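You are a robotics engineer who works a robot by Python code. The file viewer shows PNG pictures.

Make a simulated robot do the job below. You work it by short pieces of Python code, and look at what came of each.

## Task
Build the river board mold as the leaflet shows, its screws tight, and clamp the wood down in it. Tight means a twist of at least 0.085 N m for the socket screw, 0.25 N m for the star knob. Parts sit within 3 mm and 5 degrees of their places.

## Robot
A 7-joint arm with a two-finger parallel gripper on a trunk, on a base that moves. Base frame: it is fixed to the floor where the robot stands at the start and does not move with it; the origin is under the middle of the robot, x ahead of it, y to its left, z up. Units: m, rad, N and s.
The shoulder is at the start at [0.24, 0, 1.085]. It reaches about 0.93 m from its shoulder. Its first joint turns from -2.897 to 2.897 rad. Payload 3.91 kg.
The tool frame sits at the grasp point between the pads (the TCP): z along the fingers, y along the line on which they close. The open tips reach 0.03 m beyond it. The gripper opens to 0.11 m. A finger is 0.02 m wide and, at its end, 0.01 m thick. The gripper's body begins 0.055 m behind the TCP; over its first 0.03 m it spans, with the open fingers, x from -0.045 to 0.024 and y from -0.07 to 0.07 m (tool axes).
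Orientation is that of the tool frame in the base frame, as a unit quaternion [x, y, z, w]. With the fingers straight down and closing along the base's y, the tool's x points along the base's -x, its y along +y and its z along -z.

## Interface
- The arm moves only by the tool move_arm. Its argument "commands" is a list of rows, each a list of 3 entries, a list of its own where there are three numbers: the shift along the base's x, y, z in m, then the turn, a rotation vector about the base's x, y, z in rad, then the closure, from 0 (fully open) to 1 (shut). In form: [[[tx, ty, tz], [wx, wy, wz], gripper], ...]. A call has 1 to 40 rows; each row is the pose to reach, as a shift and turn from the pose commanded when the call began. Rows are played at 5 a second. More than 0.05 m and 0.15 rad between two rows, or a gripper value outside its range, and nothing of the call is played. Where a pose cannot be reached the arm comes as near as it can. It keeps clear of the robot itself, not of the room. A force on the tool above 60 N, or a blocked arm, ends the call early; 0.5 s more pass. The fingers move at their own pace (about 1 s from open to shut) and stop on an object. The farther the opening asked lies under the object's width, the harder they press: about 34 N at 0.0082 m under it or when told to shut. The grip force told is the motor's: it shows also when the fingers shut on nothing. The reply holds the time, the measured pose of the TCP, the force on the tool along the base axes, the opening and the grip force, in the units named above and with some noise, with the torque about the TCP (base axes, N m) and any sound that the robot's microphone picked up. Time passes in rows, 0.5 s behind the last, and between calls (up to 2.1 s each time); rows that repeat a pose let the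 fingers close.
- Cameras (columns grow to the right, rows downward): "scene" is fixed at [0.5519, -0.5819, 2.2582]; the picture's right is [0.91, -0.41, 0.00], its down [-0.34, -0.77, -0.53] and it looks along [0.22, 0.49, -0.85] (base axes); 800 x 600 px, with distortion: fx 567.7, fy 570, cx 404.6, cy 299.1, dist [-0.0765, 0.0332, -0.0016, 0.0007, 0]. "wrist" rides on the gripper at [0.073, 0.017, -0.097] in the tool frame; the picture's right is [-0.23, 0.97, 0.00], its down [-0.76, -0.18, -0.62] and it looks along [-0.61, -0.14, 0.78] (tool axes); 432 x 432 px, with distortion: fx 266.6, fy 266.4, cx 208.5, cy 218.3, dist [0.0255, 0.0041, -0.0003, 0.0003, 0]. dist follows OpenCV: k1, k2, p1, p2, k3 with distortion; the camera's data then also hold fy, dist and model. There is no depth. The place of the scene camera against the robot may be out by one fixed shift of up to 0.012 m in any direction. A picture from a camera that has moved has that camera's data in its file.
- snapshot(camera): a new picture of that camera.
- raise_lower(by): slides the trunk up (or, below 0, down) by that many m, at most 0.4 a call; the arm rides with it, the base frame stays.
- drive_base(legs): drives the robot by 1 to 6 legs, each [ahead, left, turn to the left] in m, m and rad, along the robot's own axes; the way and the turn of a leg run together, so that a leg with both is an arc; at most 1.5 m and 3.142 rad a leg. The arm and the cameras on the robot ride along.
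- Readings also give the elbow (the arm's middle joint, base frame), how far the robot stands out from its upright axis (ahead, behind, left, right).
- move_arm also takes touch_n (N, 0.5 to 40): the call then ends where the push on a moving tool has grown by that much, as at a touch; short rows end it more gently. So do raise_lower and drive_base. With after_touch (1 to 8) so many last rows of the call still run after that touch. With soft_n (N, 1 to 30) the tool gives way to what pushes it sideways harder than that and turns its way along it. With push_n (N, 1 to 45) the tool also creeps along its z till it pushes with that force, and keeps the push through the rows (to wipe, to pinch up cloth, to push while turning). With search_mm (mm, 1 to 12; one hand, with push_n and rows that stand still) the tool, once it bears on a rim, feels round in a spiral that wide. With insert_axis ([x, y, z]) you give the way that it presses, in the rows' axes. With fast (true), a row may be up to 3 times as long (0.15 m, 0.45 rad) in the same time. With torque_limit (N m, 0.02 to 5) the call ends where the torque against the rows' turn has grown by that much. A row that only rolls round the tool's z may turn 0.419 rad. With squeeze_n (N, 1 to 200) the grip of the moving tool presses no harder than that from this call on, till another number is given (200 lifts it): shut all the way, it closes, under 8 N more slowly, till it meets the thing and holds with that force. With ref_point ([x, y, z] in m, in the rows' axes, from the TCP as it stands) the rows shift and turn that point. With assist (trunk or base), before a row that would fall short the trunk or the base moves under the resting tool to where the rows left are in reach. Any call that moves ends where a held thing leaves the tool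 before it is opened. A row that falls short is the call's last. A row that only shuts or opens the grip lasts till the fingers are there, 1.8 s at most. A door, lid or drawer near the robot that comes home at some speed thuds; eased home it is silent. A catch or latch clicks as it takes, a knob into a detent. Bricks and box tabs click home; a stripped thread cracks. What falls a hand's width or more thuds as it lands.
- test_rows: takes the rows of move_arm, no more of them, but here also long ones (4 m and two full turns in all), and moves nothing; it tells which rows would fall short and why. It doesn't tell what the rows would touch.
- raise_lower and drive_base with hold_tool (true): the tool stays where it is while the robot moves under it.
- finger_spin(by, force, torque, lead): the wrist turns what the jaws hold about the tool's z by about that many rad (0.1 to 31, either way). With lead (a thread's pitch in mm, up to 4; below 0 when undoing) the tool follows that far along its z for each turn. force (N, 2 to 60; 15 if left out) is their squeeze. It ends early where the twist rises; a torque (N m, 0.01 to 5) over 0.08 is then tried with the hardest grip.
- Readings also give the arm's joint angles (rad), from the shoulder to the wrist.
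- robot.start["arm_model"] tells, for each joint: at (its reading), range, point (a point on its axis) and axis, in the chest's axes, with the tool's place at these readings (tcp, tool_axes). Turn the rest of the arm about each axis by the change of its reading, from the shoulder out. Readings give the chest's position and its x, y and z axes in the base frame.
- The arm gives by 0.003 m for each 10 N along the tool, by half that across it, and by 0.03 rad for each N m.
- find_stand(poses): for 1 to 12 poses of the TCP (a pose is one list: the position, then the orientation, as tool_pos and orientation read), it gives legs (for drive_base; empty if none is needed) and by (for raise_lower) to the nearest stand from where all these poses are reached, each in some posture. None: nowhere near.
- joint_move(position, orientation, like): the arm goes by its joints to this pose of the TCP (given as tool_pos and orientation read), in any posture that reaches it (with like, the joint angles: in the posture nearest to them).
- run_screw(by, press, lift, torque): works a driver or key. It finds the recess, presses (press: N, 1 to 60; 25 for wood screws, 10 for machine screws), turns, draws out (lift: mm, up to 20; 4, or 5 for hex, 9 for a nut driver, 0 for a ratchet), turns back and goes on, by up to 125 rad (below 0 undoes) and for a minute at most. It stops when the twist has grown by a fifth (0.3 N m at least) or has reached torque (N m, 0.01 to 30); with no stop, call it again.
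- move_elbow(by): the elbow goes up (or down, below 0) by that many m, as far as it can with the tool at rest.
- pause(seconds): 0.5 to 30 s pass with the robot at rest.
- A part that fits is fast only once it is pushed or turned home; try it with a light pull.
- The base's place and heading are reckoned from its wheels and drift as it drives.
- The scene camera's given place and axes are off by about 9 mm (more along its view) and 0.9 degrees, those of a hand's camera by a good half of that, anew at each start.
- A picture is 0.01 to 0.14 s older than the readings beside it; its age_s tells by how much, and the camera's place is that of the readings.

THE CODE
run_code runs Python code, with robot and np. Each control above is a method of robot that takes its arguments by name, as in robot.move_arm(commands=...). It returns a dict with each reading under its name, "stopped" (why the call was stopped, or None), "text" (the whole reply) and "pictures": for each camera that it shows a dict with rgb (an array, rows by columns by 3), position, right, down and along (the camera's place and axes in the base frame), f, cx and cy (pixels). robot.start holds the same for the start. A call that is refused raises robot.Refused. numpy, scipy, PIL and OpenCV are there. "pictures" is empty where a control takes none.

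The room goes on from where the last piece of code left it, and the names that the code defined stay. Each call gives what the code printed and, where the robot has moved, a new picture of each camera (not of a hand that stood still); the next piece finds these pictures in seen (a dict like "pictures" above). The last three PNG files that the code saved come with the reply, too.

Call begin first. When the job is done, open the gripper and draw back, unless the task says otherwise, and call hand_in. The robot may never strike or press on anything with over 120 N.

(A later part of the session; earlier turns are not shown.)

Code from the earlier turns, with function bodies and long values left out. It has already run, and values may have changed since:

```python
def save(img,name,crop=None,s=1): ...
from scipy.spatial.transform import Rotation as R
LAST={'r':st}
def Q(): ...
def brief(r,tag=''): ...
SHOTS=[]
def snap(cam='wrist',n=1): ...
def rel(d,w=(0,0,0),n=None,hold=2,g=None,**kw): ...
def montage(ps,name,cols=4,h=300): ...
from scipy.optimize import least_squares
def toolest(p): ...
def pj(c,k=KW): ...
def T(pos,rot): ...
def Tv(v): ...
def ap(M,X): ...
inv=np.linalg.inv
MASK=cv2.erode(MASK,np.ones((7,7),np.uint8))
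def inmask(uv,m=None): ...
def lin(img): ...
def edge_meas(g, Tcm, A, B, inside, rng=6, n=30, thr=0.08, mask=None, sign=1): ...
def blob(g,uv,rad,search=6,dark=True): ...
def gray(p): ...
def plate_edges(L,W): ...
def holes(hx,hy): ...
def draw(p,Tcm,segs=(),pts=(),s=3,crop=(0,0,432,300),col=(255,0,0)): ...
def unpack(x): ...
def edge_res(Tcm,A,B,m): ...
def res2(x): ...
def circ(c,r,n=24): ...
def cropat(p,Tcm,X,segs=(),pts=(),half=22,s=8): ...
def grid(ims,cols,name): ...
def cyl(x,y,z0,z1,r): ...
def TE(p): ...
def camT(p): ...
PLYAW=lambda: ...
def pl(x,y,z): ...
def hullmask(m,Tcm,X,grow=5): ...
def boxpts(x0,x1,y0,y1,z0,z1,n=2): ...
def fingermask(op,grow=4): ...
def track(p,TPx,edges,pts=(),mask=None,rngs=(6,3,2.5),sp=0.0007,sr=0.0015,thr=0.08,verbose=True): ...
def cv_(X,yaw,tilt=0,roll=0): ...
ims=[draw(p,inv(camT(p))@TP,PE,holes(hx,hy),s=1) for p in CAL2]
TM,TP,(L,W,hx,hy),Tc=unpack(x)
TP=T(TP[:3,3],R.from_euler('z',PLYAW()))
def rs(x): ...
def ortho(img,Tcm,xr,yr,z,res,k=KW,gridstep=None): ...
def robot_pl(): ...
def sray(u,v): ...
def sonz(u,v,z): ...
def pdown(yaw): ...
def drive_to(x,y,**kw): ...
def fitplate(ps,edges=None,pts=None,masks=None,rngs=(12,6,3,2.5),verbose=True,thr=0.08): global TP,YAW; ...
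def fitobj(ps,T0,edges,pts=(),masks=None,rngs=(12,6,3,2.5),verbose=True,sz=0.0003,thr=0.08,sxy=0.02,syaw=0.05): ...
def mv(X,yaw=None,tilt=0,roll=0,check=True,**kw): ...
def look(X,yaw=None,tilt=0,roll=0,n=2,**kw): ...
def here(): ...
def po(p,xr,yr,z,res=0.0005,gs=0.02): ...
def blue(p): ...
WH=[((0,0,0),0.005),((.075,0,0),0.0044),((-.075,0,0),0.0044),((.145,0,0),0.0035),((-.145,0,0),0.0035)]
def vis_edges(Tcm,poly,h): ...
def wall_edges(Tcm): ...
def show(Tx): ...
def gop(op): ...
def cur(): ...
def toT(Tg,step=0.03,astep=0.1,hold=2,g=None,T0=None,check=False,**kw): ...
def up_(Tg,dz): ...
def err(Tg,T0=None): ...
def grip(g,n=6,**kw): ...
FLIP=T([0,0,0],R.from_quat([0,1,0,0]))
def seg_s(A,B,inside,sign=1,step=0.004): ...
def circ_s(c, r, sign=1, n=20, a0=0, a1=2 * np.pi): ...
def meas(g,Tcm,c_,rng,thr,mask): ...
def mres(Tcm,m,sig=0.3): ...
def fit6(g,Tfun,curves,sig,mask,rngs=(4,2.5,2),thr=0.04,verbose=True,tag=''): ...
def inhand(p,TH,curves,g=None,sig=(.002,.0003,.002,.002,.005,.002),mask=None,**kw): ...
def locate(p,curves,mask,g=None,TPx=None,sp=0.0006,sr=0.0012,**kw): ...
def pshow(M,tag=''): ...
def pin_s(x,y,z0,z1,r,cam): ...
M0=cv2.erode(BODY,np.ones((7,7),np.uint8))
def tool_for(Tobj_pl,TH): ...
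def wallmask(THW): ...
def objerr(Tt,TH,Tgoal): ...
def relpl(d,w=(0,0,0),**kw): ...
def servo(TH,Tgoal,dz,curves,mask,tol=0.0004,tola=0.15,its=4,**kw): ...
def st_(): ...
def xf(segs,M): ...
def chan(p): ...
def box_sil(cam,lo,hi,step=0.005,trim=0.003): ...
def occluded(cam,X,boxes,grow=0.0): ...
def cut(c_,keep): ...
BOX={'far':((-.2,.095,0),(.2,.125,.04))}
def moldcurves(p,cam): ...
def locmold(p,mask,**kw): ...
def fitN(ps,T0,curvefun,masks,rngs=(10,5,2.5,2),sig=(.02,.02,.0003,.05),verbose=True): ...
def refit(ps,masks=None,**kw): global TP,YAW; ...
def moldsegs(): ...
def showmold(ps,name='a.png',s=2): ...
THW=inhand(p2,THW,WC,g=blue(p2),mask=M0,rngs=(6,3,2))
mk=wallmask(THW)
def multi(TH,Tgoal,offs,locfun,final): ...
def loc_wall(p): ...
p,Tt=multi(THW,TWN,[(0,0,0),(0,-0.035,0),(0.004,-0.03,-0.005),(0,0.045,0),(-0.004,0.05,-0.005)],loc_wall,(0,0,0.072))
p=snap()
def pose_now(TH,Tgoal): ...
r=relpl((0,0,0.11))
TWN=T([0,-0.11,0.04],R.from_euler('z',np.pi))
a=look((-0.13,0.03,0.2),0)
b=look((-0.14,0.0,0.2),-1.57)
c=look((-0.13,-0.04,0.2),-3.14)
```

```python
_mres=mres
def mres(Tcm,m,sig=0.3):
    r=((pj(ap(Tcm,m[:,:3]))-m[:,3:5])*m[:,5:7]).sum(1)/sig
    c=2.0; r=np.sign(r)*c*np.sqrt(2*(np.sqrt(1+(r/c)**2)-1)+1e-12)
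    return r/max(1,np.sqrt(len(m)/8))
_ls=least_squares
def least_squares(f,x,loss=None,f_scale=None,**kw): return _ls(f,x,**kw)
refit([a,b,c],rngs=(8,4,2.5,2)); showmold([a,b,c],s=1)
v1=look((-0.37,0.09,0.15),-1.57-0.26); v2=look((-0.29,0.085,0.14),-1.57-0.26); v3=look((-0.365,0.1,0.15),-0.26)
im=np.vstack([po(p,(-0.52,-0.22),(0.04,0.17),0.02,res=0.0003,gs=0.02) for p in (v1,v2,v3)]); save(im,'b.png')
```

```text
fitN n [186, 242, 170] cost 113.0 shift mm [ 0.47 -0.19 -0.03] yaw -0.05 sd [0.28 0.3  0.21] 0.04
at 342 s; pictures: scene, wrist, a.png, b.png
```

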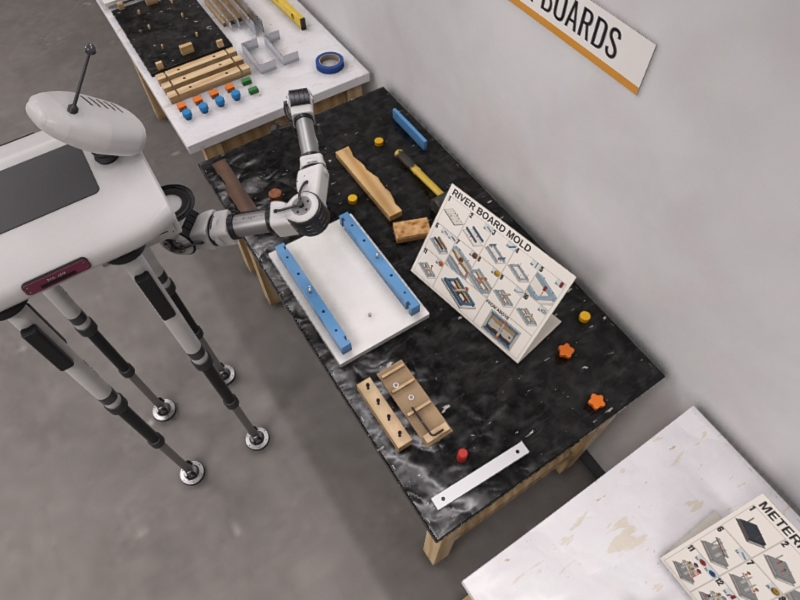

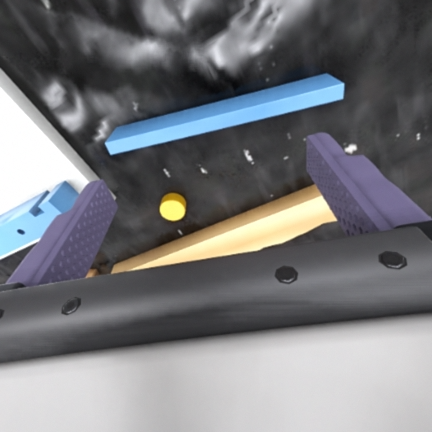

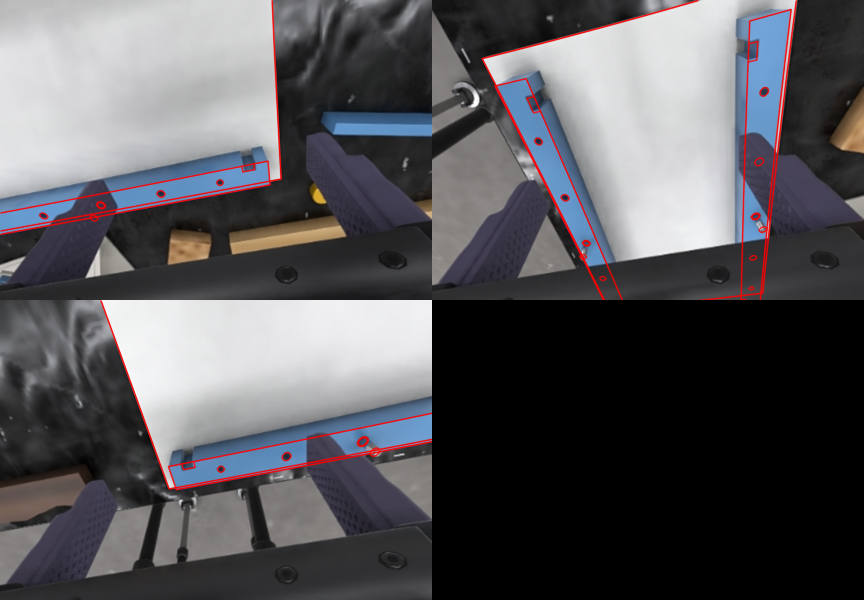

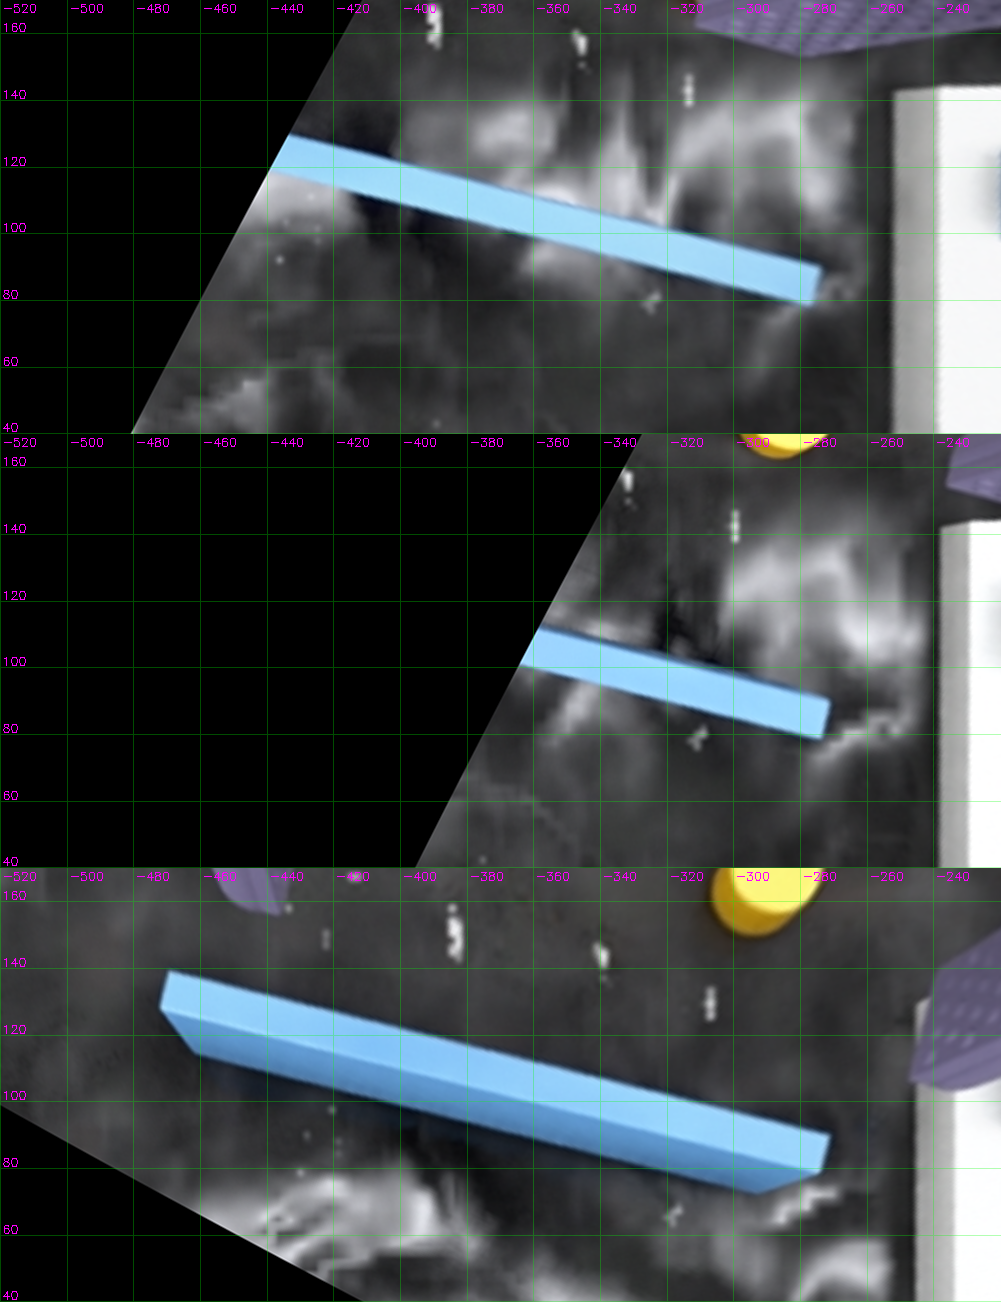

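```python
def fitbox(ps,T0,dims,gfun,masks=None,sig=(.01,.01,.0005,.05),sd=(.003,.001,.0005),rngs=(6,3,2),mold=True,thr=0.02,extra=None):
    """box with top centre at T0, dims (L,W,H); joint fit with the mold's features"""
    n=len(ps);TTs=[TE(p) for p in ps];x=np.zeros(7+6*n);dims=np.array(dims,float);masks=masks or [MASK]*n
    To=lambda x:T0@T(x[:3],R.from_euler('z',x[3]))
    Ci=lambda x,i:inv(TTs[i]@Tv(x[7+6*i:13+6*i])@TM)
    for rng in rngs:
        D=dims+x[4:7];ms=[];mm=[]
        for i,p in enumerate(ps):
            Tc=Ci(x,i)@To(x);cam=inv(Tc)[:3,3];g=gfun(p)
            cs=box_sil(cam,(-D[0]/2,-D[1]/2,-D[2]),(D[0]/2,D[1]/2,0),step=0.002,trim=0.002)
            l=[m for m in (meas(g,Tc,c_,rng,thr,masks[i]) for c_ in cs) if len(m)]
            for m in l: m[:,:3]/=D
            ms.append(l); Tc=Ci(x,i)@TP
            mm.append([m for m in (meas(g,Tc,c_,rng,0.04,masks[i]) for c_ in moldcurves(p,inv(Tc)[:3,3])) if len(m)] if mold else [])
        def rs(x):
            D=dims+x[4:7];v=x[7:].reshape(-1,6);r=[x[:4]/np.array(sig),x[4:7]/np.array(sd),(v[:,:3]/0.0005).ravel(),(v[:,3:]/0.001).ravel()]
            for i in range(n):
                C_=Ci(x,i);Tc=C_@To(x)
                for m in ms[i]: r.append(mres(Tc,np.hstack([m[:,:3]*D,m[:,3:]])))
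                for m in mm[i]: r.append(mres(C_@TP,m))
            return np.concatenate(r)
        s=least_squares(rs,x,x_scale=0.001,max_nfev=30);x=s.x
    sdv=np.sqrt(np.diag(np.linalg.inv(s.jac.T@s.jac)))
    print('fitbox n',[sum(map(len,m)) for m in ms],[sum(map(len,m)) for m in mm],'cost',round(s.cost,1),'dims',((dims+x[4:7])*1000).round(2),'sd',(sdv[:7]*1000).round(2),'views',(x[7:].reshape(-1,6)[:,:3]*1000).round(1).tolist())
    for i,p in enumerate(ps): p['Tt']=TTs[i]@Tv(x[7+6*i:13+6*i])
    show(To(x)); return To(x),dims+x[4:7]
gB=lambda p:chan(p)['B']
TEA,DE=fitbox([v1,v2,v3],TP@T([-0.3715,0.109,0.02],R.from_euler('z',np.radians(-14))),(.2045,.012,.04),gB)
g1=look((-0.19,0.125,0.10),0.0); g2=look((-0.15,0.083,0.10),-1.57); g3=look((-0.165,-0.125,0.10),-3.14)
ims=[]
for p,sy in ((g1,1),(g2,1),(g3,-1)):
    p['Tt']=TP@locmold(p,MASK)
    ims.append(po(p,(-0.205,-0.135),(sy*0.11-0.025,sy*0.11+0.025),0.04,res=0.0001,gs=0.005))
grid(ims,2,'a.png')
```

```text
fitbox n [165, 109, 242] [60, 92, 57] cost 136.1 dims [204.16  11.95  40.09] sd [0.2  0.12 0.34 0.86 0.45 0.08 0.35] views [[-1.4, 0.0, 0.1], [0.9, -0.4, 0.9], [0.6, 0.9, -0.2]]
[-372.81  108.5    20.7 ] [  0.     0.   -13.93]
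Traceback (most recent call last):
  File "code43", line 30, in <module>
    g1=look((-0.19,0.125,0.10),0.0); g2=look((-0.15,0.083,0.10),-1.57); g3=look((-0.165,-0.125,0.10),-3.14)
                                                                           ~~~~^^^^^^^^^^^^^^^^^^^^^^^^^^^^
  File "code24", line 53, in look
    mv(X,yaw,tilt,roll,hold=3,**kw); return snap(n=n)
    ~~^^^^^^^^^^^^^^^^^^^^^^^^^^^^^
  File "code24", line 49, in mv
    if not t.startswith('every'): raise RuntimeError('unreachable %s: %s'%(X,t))
                                  ^^^^^^^^^^^^^^^^^^^^^^^^^^^^^^^^^^^^^^^^^^^^^^
RuntimeError: unreachable (-0.165, -0.125, 0.1): would fall short: row 15, 16 (row 15: joint 4 at its end (1 is at the shoulder); short by 0.012 m and 0.087 rad; the last pose is in reach with the trunk moved by -0.05 m; with assist the robot looks for a place from which the rows are in reach)
at 348 s; pictures: scene, wrist
```

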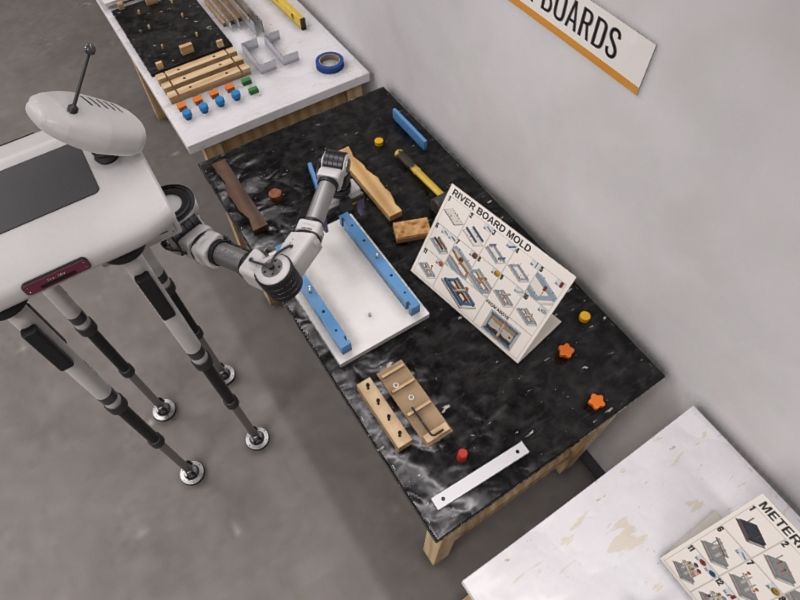

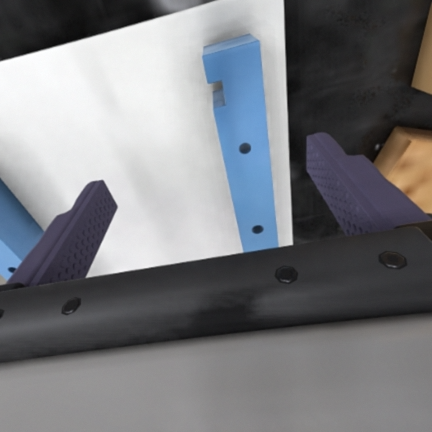

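```python
g3=look((-0.165,-0.05,0.11),-3.14)
ims=[]
for p,sy in ((g1,1),(g2,1),(g3,-1)):
    p['Tt']=TP@locmold(p,MASK)
    ims.append(po(p,(-0.205,-0.135),(sy*0.11-0.025,sy*0.11+0.025),0.04,res=0.0001,gs=0.005))
grid(ims,2,'a.png')
```

```text
locate n [0, 0, 5, 22, 26, 25, 4, 0, 6, 0, 0, 14, 0, 14, 0, 0, 0, 0, 0, 0, 0, 0, 0, 0] cost 34.3 x(1e-3) [ 0.77  0.58 -0.33  0.3   3.13  0.81] sd [0.12 0.1  0.14 1.01 1.04 0.72]
locate n [0, 0, 47, 31, 22, 27, 4, 0, 6, 6, 0, 14, 0, 14, 0, 9, 0, 0, 0, 0, 0, 0, 0, 0] cost 54.2 x(1e-3) [ 1.04 -0.21  0.25 -1.93  0.13  0.65] sd [0.1  0.07 0.12 0.65 1.05 0.52]
locate n [1, 0, 0, 45, 0, 0, 0, 0, 0, 0, 0, 0, 0, 0, 24, 25, 4, 0, 6, 0, 0, 0, 0, 14] cost 11.2 x(1e-3) [ 0.69  0.45 -1.25  0.08  0.39 -0.51] sd [0.24 0.14 0.28 1.02 1.12 0.77]
at 351 s; pictures: scene, wrist, a.png
```

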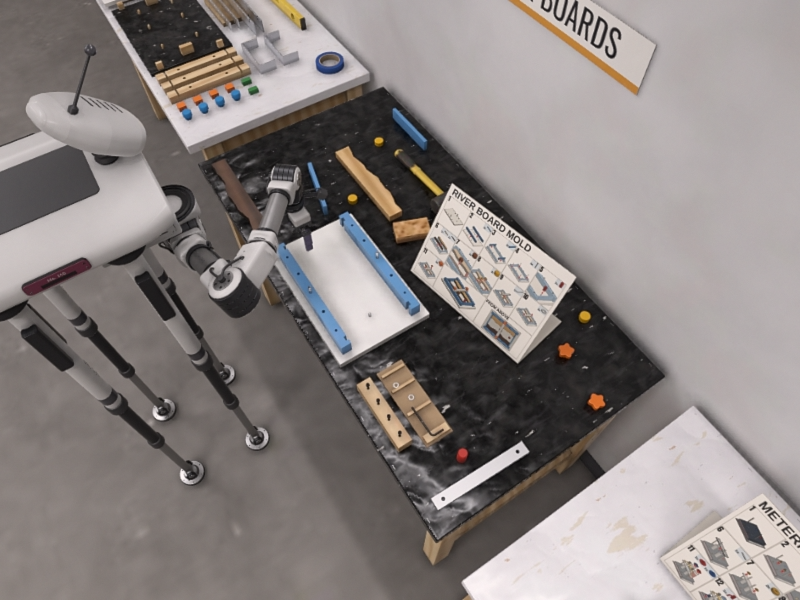

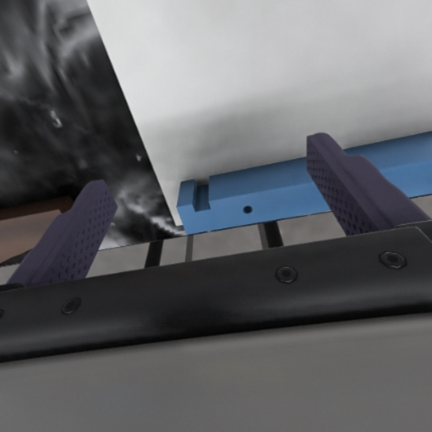

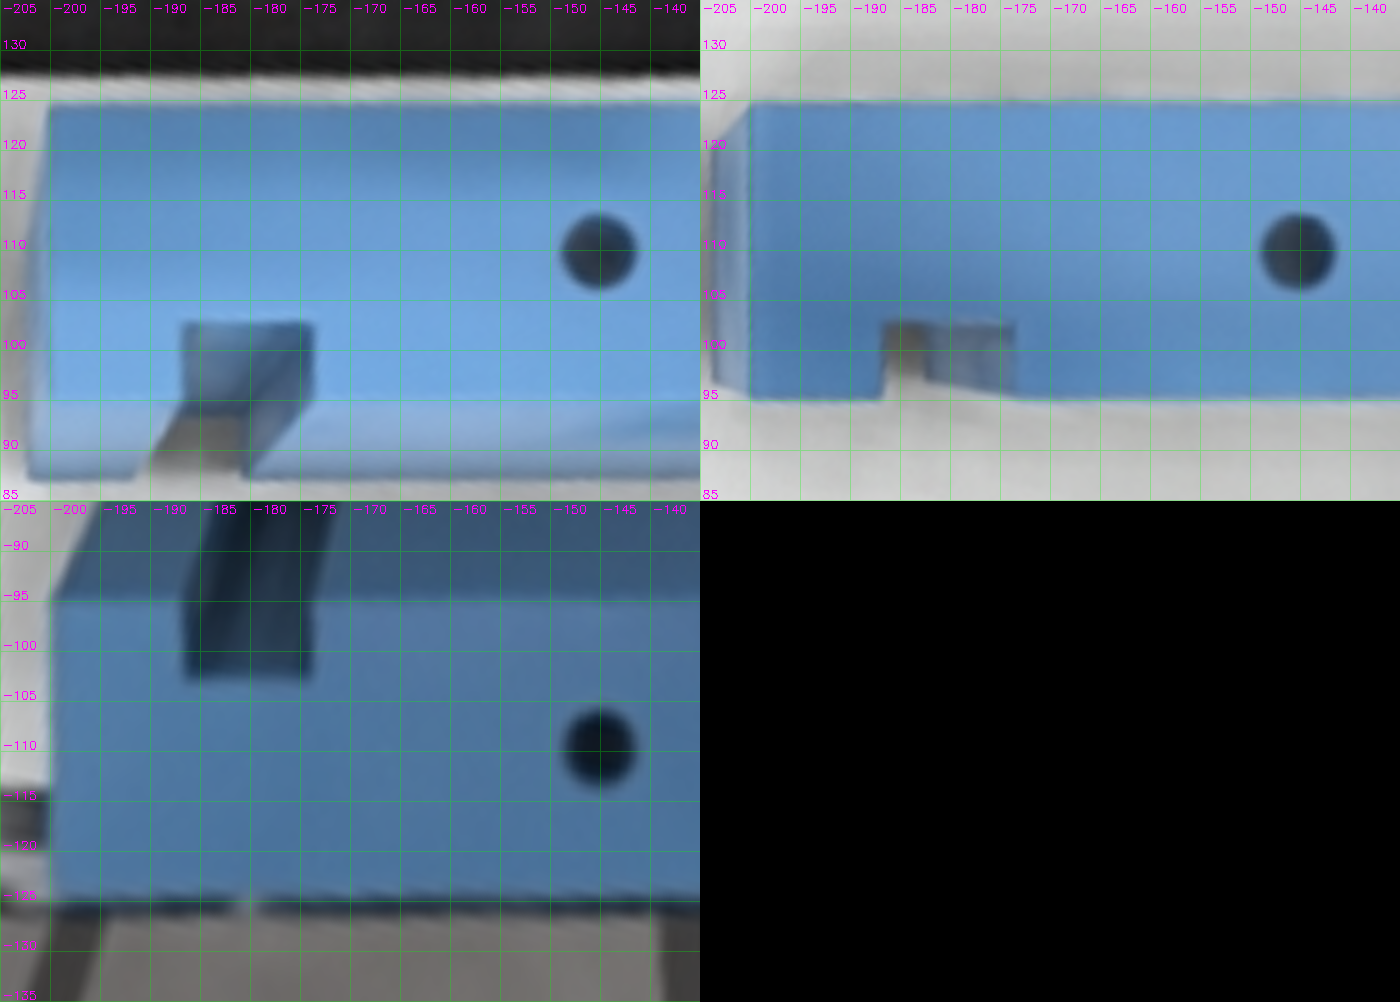

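```python
def boxsegs(L_,W_,H_):
    a,b=L_/2,W_/2;s=[]
    for z in(0,-H_): s+=[((-a,-b,z),(a,-b,z)),((a,-b,z),(a,b,z)),((a,b,z),(-a,b,z)),((-a,b,z),(-a,-b,z))]
    return s+[((x_,y_,0),(x_,y_,-H_)) for x_ in(-a,a) for y_ in(-b,b)]
EOUT=boxsegs(.204,.012,.04)
TEA[2,3]=TP[2,3]+0.02
Tg=TEA@T([-0.038,0,0.003],R.identity())@FLIP
mv((-0.2,0.03,0.14),-3.0)
toT(up_(Tg,0.09),g=gop(0.04),check=True,hold=4)
toT(up_(Tg,0.036),check=True); err(up_(Tg,0.036))
toT(Tg,step=0.01,touch_n=8,check=True); err(Tg)
p=snap(n=2); save(draw(p,inv(camT(p))@TEA,EOUT,s=3),'a.png'); print(LAST['r']['joint angles'])
```

```text
err mm [ 0.72 -1.21 -0.75] deg [0.15 0.17 0.06]
err mm [-0.53 -0.26  1.19] deg [0.18 0.06 0.13]
[0.599, 1.702, -1.614, 1.869, -1.461, 1.489, -0.068]
at 359 s; pictures: scene, wrist, a.png
```

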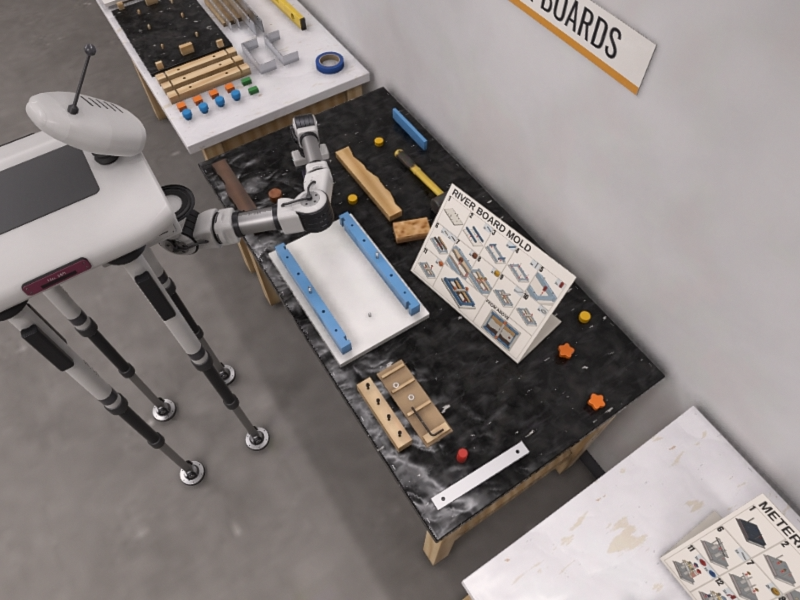

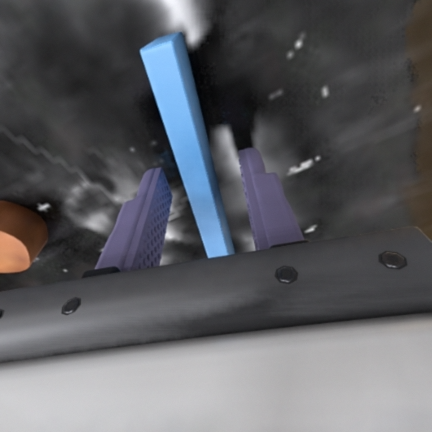

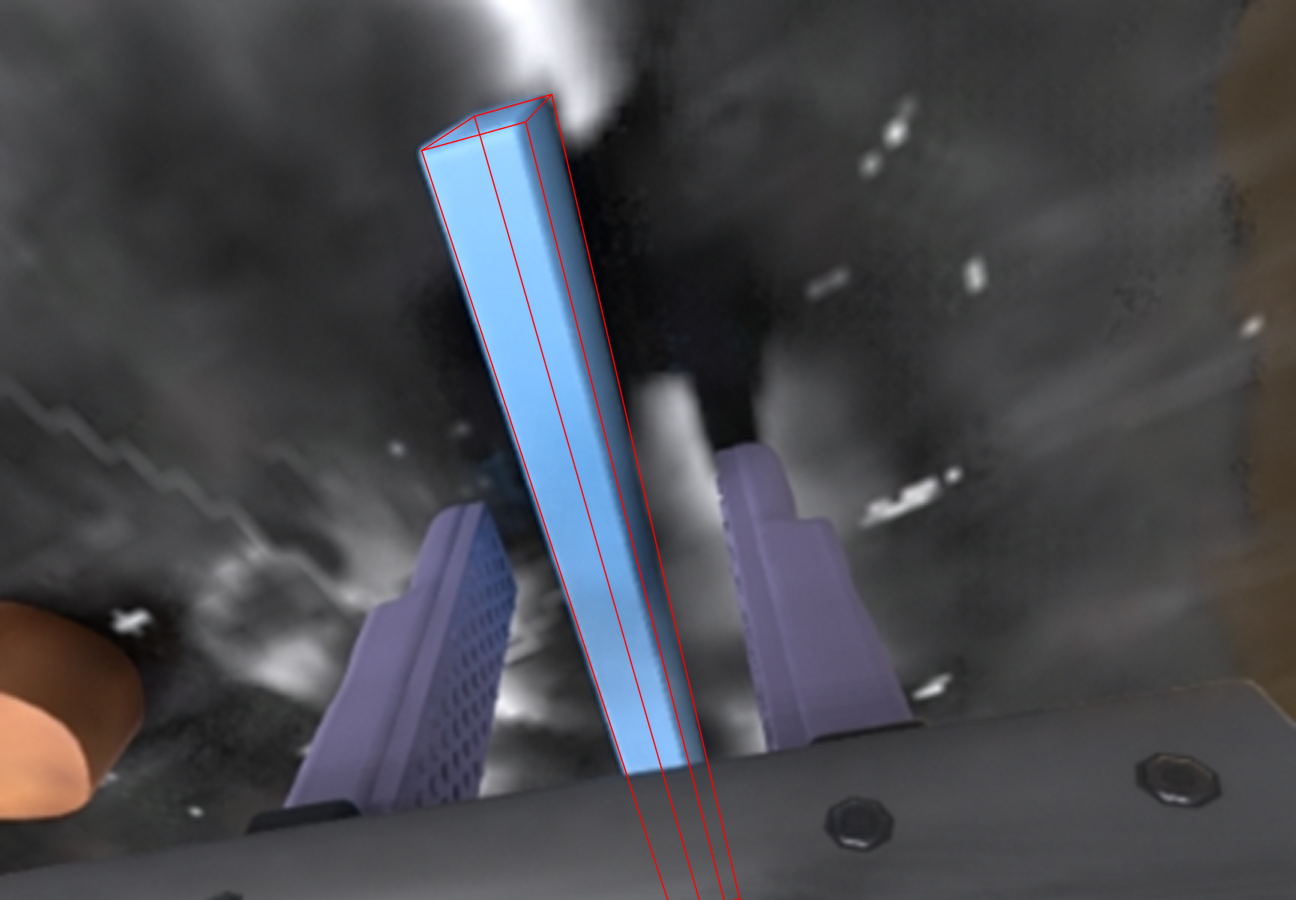

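```python
grip(1.0,n=7)
p=snap(n=2); THE=inv(TE(p))@TEA; print(THE)
r=rel((0,0,0.015),n=3,hold=3); brief(r)
r=rel((0,0,0.085),hold=3)
TEL=T([-0.18,0,0.04],R.from_euler('z',-np.pi/2))
THE[1,3]=0
toT(up_(tool_for(TEL,THE),0.08),hold=1,check=True)
toT(up_(tool_for(TEL,THE),0.05),hold=3,check=True)
p=snap(n=3)
def endcurves(TH):
    cam=ap(inv(TH),TM[:3,3]); cs=box_sil(cam,(-.102,-.006,-.04),(.102,.006,0),step=0.002,trim=0.002)
    return [cut(c_,ap(TH,c_['X'])[:,0]>0.02) for c_ in cs if (ap(TH,c_['X'])[:,0]>0.02).any()]
def endmask(TH): return hullmask(fingermask(0.012),inv(TM)@TH,boxpts(-.102,.03,-.006,.006,-.04,0,9),4)
mk=endmask(THE)
Tt=locmold(p,mk); objerr(Tt,THE,TEL)
WOUT=[((-.2,-.015,0),(.2,-.015,0)),((-.2,.015,0),(.2,.015,0)),((.2,-.015,0),(.2,.015,0)),((-.2,-.015,0),(-.2,.015,0))]+[circ(X,r) for X,r in WH]+[((s*x_,-.015,0),(s*x_,-.007,0)) for s in(-1,1) for x_ in(.1734,.1866)]+[((s*.1734,-.007,0),(s*.1866,-.007,0)) for s in(-1,1)]
save(draw(p,inv(Tt@TM),moldsegs()+xf(EOUT,Tt@THE),s=4,crop=(60,0,380,270)),'a.png')
```

```text
t 361.0 pos [0.8235, 0.7484, 0.9032] q [0.738, 0.675, -0.002, 0.001] F [-0.7, 0.0, 1.2] T [-0.06, 0.01, -0.01] open 0.0114 gf 34.1 stopped None
    ['mean force: [0.08, 0.09, 0.01]', "joints allow a turn about the tool's z of: [3.142, -2.793]"]
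[[-1.      0.0005 -0.0047 -0.0387]
 [ 0.0005  1.     -0.0015  0.0004]
 [ 0.0047 -0.0015 -1.      0.0044]
 [ 0.      0.      0.      1.    ]]
 t 362.3 pos [0.825, 0.7481, 0.9178] q [0.738, 0.675, -0.002, 0.001] F [0.3, -0.2, -0.5] T [0.03, 0.02, -0.01] open 0.0114 gf 33.6 stopped None
    ['mean force: [-0.36, 0.0, -0.93]', "joints allow a turn about the tool's z of: [3.142, -2.793]"]
locate n [0, 0, 0, 24, 12, 0, 2, 0, 0, 0, 0, 0, 0, 0, 0, 0, 0, 0, 0, 0, 0, 0] cost 4.7 x(1e-3) [ 0.26  0.24 -0.15  0.77  0.14  0.48] sd [0.1  0.2  0.57 1.1  1.18 0.97]
  obj-goal mm [-0.48  0.67 49.81] deg [-0.01  0.11 -0.35]
at 368 s; pictures: scene, wrist, a.png
```

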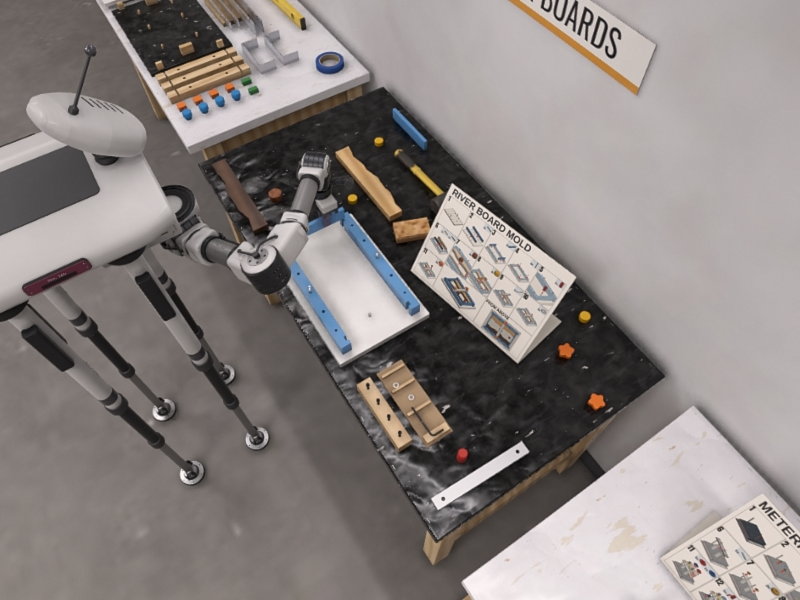

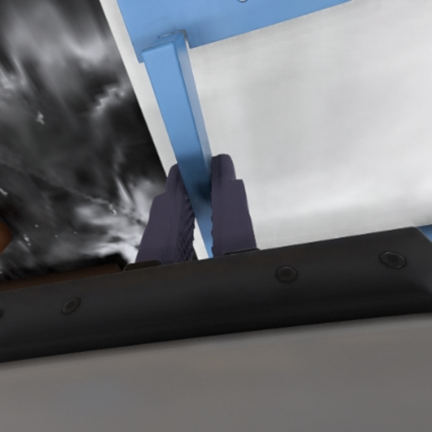

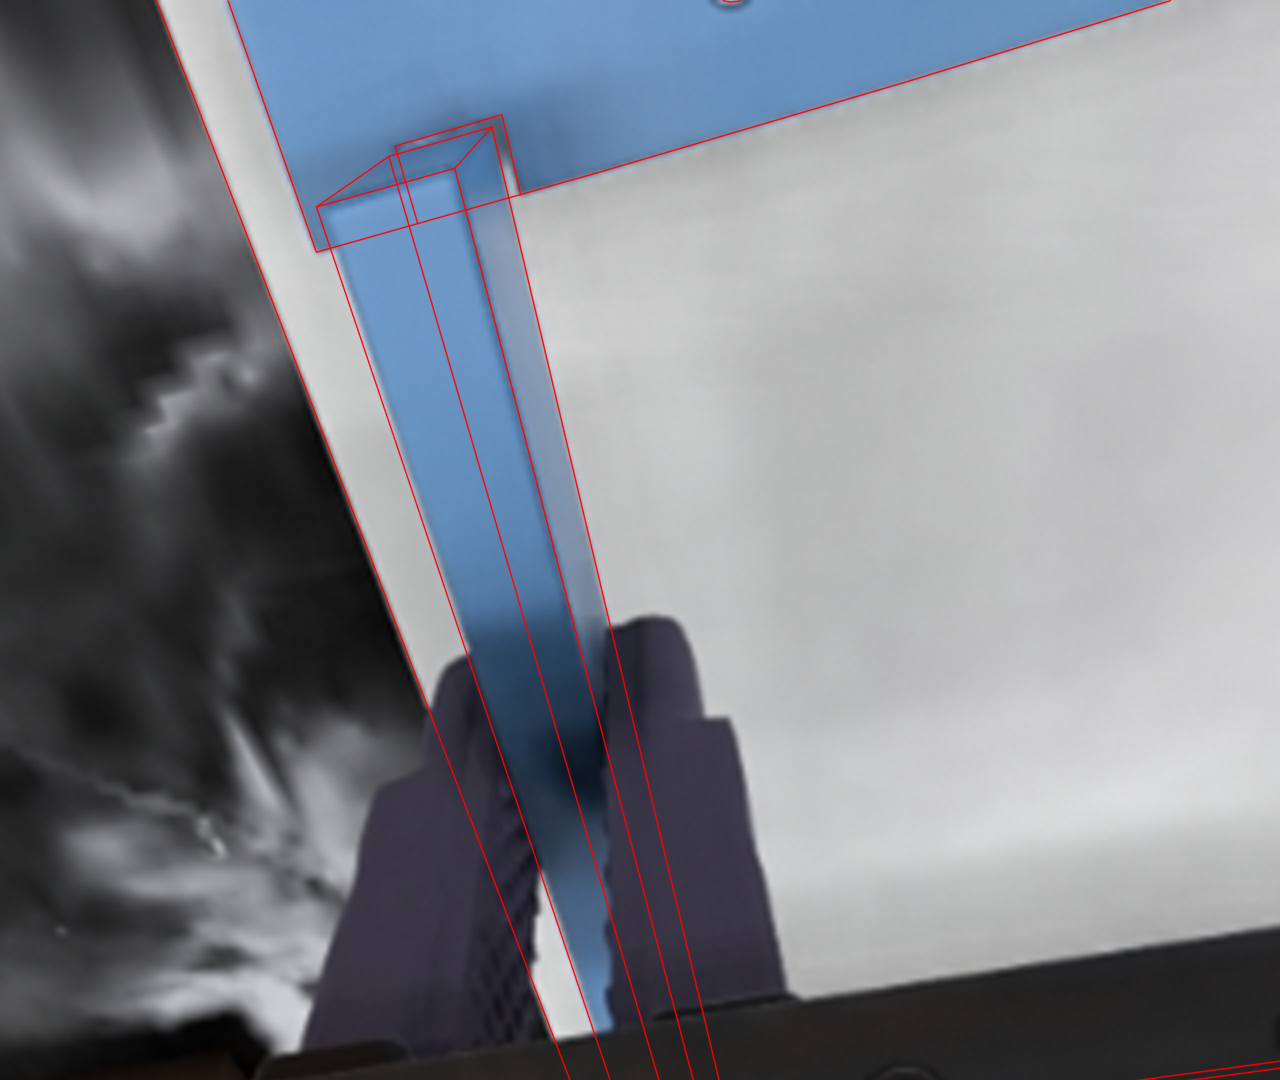

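```python
pg=SHOTS[-2]
TH2=inhand(pg,THE,endcurves(THE),g=gB(pg),mask=M0,thr=0.02,sig=(.002,.0003,.0007,.001,.002,.001)); print(TH2)
THE=TH2
def servo2(TH,Tgoal,dz,locfun,tol=(0.0003,0.0005,0.0012),tola=0.1,its=5):
    for i in range(its):
        p=snap(n=2);Tt=locfun(p);d,w=objerr(Tt,TH,up_(Tgoal,dz))
        if (np.abs(d)<np.array(tol)).all() and np.degrees(abs(w[2]))<tola and np.degrees(np.abs(w)).max()<2.5*tola: break
        if i<its-1:
            k=1.0 if i==0 else 0.6
            lev=Tt[:3,3]-(Tt@TH)[:3,3]; relpl(k*(-d+np.cross(-w,lev)),-k*w,hold=2)
    return p,Tt
p,Tt=servo2(THE,TEL,0.044,lambda p:locmold(p,mk,verbose=False))
r=relpl((0,0,-0.014),n=10,hold=0,touch_n=4); brief(r)
p=snap(n=2);Tt=locmold(p,mk); objerr(Tt,THE,TEL)
```

```text
inhand n [20, 21, 4, 18] cost 6.2 x(1e-3) [-0.12  0.02 -0.7  -0.36  2.03 -0.39] sd [0.05 0.11 0.42 0.94 1.51 0.92]
[[-1.      0.0001 -0.0067 -0.0386]
 [ 0.0001  1.     -0.0011  0.    ]
 [ 0.0067 -0.0011 -1.      0.0051]
 [ 0.      0.      0.      1.    ]]
  obj-goal mm [-0.47  0.79  5.09] deg [ 0.1   0.12 -0.37]
  obj-goal mm [ 0.07 -0.34  0.43] deg [-0.3  -0.25  0.17]
  obj-goal mm [-0.02 -0.23  0.1 ] deg [-0.29 -0.26  0.13]
  obj-goal mm [ 0.4  -0.37  0.13] deg [0.1  0.16 0.18]
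  obj-goal mm [ 0.44 -0.33  0.18] deg [0.1  0.15 0.18]
 t 373.1 pos [0.7812, 0.5083, 0.9517] q [0.997, 0.079, -0.003, -0.001] F [0.0, 0.3, -1.1] T [-0.04, -0.05, -0.02] open 0.0114 gf 34.1 stopped None
    ["joints allow a turn about the tool's z of: [1.571, -3.84]"]
locate n [0, 0, 0, 23, 11, 0, 3, 0, 0, 0, 0, 0, 0, 0, 0, 0, 0, 0, 0, 0, 0, 0] cost 8.9 x(1e-3) [ 0.2  -1.3  -0.72  1.59  0.27 -0.02] sd [0.08 0.2  0.56 1.06 1.19 0.95]
  obj-goal mm [-0.64 -0.43 28.49] deg [0.05 0.18 0.09]
at 373 s; pictures: scene, wrist
```

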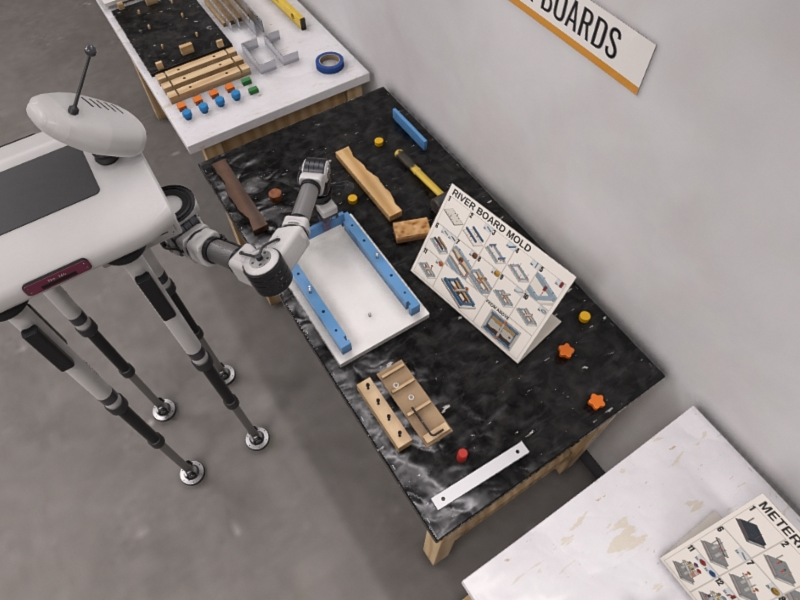

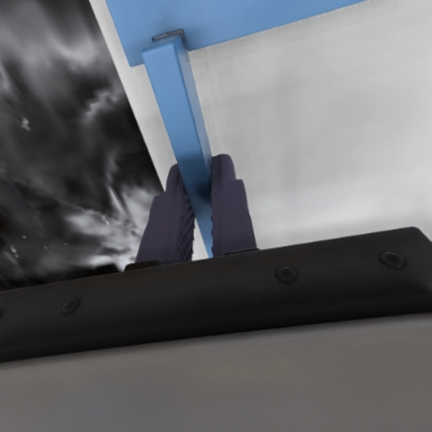

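```python
r=relpl((0.0002,0.0003,-0.024),n=10,hold=1,touch_n=6); brief(r)
r=relpl((0,0,-0.011),n=9,hold=0,touch_n=6); brief(r)
p=snap(n=2);Tt=locmold(p,mk); d,w=objerr(Tt,THE,TEL)
if abs(d[2])<0.0016:
    r=relpl((0,0,-0.002),n=2,hold=3); brief(r)
    r=relpl((0,0,0.0012),n=1,hold=1)
    grip(gop(0.04),n=5); r=relpl((0,0,0.09)); grip(0,n=3)
    BOX['el']=((-.186,-.102,0),(-.174,.102,.04))
    a=look((-0.13,0.0,0.17),-1.57); Tt=locmold(a,MASK)
    save(draw(a,inv(Tt@TM),moldsegs()+xf(EOUT[:4],TEL),s=4,crop=(0,0,432,200)),'a.png')
```

```text
t 375.5 pos [0.7821, 0.5085, 0.9271] q [0.997, 0.077, -0.004, -0.002] F [-1.9, 0.1, 0.0] T [0.01, -0.04, -0.02] open 0.0114 gf 33.8 stopped None
    ["joints allow a turn about the tool's z of: [2.094, -3.84]"]
 t 377.7 pos [0.7823, 0.5096, 0.9224] q [0.997, 0.078, -0.003, -0.001] F [-0.8, -0.6, 0.6] T [0.04, -0.13, -0.05] open 0.0114 gf 33.8 stopped stopped in row 8: the force on the tool changed by as much as was asked; the commanded pose now lies on the row's line, as far along as the tool got
    ["joints allow a turn about the tool's z of: [2.094, -3.84]", "stopped in row 8: the force on the tool changed by as much as was asked; the commanded pose now lies on the row's line, as far along as the tool got"]
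locate n [0, 0, 0, 13, 13, 0, 3, 0, 0, 0, 0, 0, 0, 0, 0, 0, 0, 0, 0, 0, 0, 0] cost 4.3 x(1e-3) [-0.46  0.38 -0.15  1.31 -0.37  1.37] sd [0.08 0.22 0.55 1.03 1.18 0.8 ]
  obj-goal mm [-0.41 -0.01 -1.02] deg [0.04 0.16 0.04]
 t 378.7 pos [0.7823, 0.5097, 0.9224] q [0.997, 0.078, -0.003, 0.0] F [-1.0, 0.2, 4.6] T [0.08, -0.33, -0.07] open 0.0114 gf 34.4 stopped None
    ['mean force: [0.12, 0.0, 5.23]', "joints allow a turn about the tool's z of: [2.094, -3.84]"]
 t 381.0 pos [0.782, 0.5084, 0.9205] q [0.997, 0.078, -0.003, -0.001] F [-0.1, -0.4, -0.3] T [0.05, 0.0, -0.01] open 0.0406 gf 0.0 stopped None
    ['mean force: [0.08, -0.03, 0.61]', "joints allow a turn about the tool's z of: [2.094, -3.84]"]
 t 383.7 pos [0.7822, 0.5078, 1.0124] q [0.997, 0.078, -0.003, -0.001] F [0.4, 0.2, -0.4] T [0.0, -0.02, -0.02] open 0.1095 gf 0.0 stopped None
    ['mean force: [0.11, -0.08, -0.1]', "joints allow a turn about the tool's z of: [0.698, -3.84]"]
locate n [4, 0, 0, 17, 30, 21, 0, 0, 0, 0, 0, 0, 0, 14, 26, 46, 4, 0, 6, 0, 0, 0, 0, 14] cost 39.8 x(1e-3) [-0.18  0.63 -0.06  0.58  2.92  0.6 ] sd [0.14 0.2  0.09 1.01 0.86 0.42]
at 388 s; pictures: scene, wrist, a.png
```

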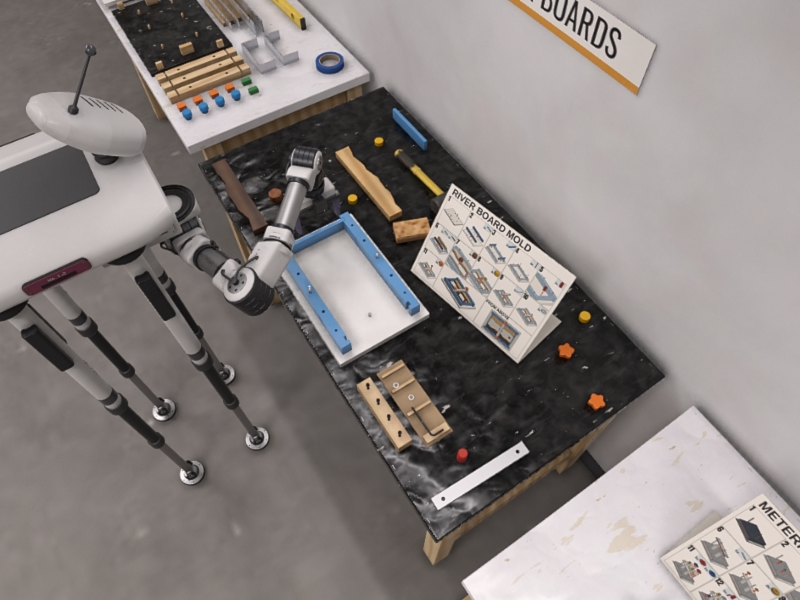

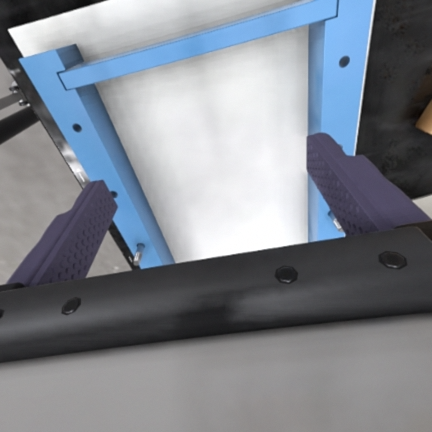

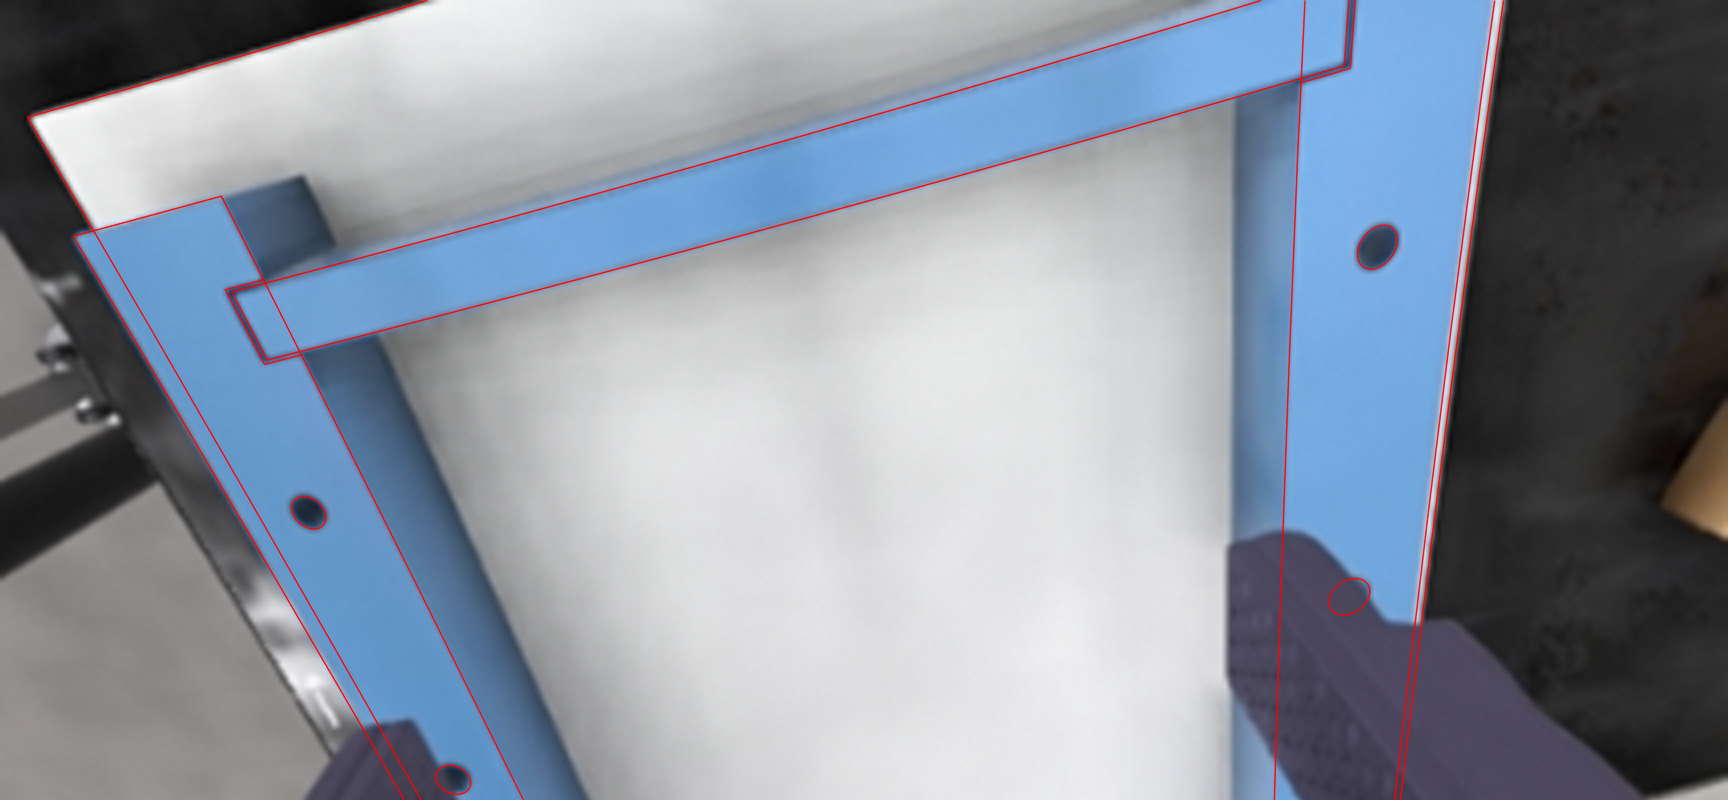

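```python
mv((-0.25,0.1,0.2),-1.57)
drive_to(-0.35,-0.51)
drive_to(-0.35,-0.47)
drive_to(-0.35,-0.435)
```

```text
t 391.0 pos [0.8867, 0.6944, 1.0796] q [0.652, 0.758, -0.001, 0.001] F [0.5, -0.4, -0.5] T [-0.01, 0.01, -0.02] open 0.1095 gf 0.1 stopped None
legs [[0.07033641528338368, 0.09971602163016798, 0.0]] dt 1.7 now (array([-0.3497, -0.5091]), np.float64(-0.003719472609371971)) [0.751, 0.34, 0.34, 0.34]
 t 392.2 pos [0.9252, 0.701, 1.0789] q [0.652, 0.758, -0.002, 0.0] F [0.3, 0.2, -0.3] T [0.02, 0.01, 0.01] open 0.1095 gf 0.0 stopped None
legs [[0.03911417657792796, 0.0004354163579122776, 0.0]] dt 1.2 now (array([-0.349 , -0.4711]), np.float64(-0.003719472609371971)) [0.751, 0.34, 0.34, 0.34]
 t 393.5 pos [0.9596, 0.7077, 1.0803] q [0.652, 0.758, -0.001, 0.001] F [-0.5, -0.5, 0.0] T [-0.01, 0.01, -0.01] open 0.1095 gf 0.0 stopped None
legs [[0.036060844090838755, 0.0011062566643559202, 0.0]] dt 1.3 now (array([-0.3516, -0.4369]), np.float64(-0.004228809988105542)) [0.75, 0.34, 0.34, 0.34]
at 393 s; pictures: scene, wrist
```

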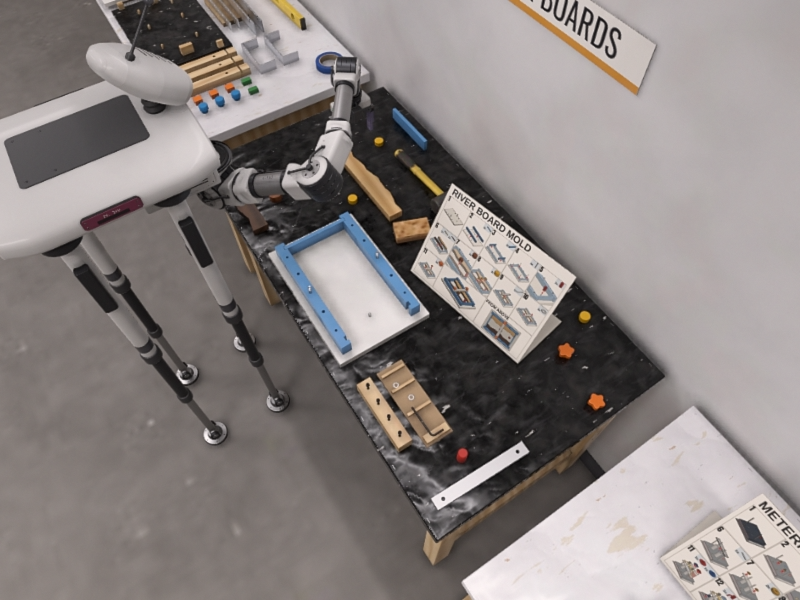

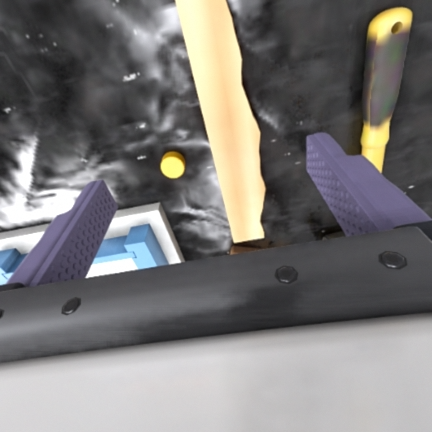

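```python
a=look((-0.12,0.07,0.2),-1.57); b=look((0.1,0.03,0.2),-1.57); c=look((-0.1,0.1,0.2),-3.14)
refit([a,b,c],rngs=(12,7,4,2.5,2)); showmold([a,b,c],s=1); print(robot_pl())
mv((-0.3,0.25,0.18),-1.57)
v1=look((-0.43,0.42,0.13),-0.3,tilt=-10); print(LAST['r']['joint angles'])
v2=look((-0.41,0.45,0.11),-1.57,roll=0);print(LAST['r']['joint angles'])
im=np.vstack([po(p,(-0.58,-0.28),(0.44,0.62),0.02,res=0.0003,gs=0.02) for p in (v1,v2)]); save(im,'b.png')
montage([v1,v2],'c.png',2)
```

```text
fitN n [293, 232, 312] cost 195.2 shift mm [ 1.96 -1.06  0.27] yaw -0.05 sd [0.28 0.28 0.2 ] 0.04
(array([-0.3533, -0.4356]), np.float64(-0.0033552799401976308))
[0.553, 1.766, -1.482, 1.382, -1.555, 1.616, -2.005]
[0.445, 1.737, -1.525, 1.065, -1.449, 1.693, -0.949]
at 413 s; pictures: scene, wrist, a.png, b.png, c.png
```

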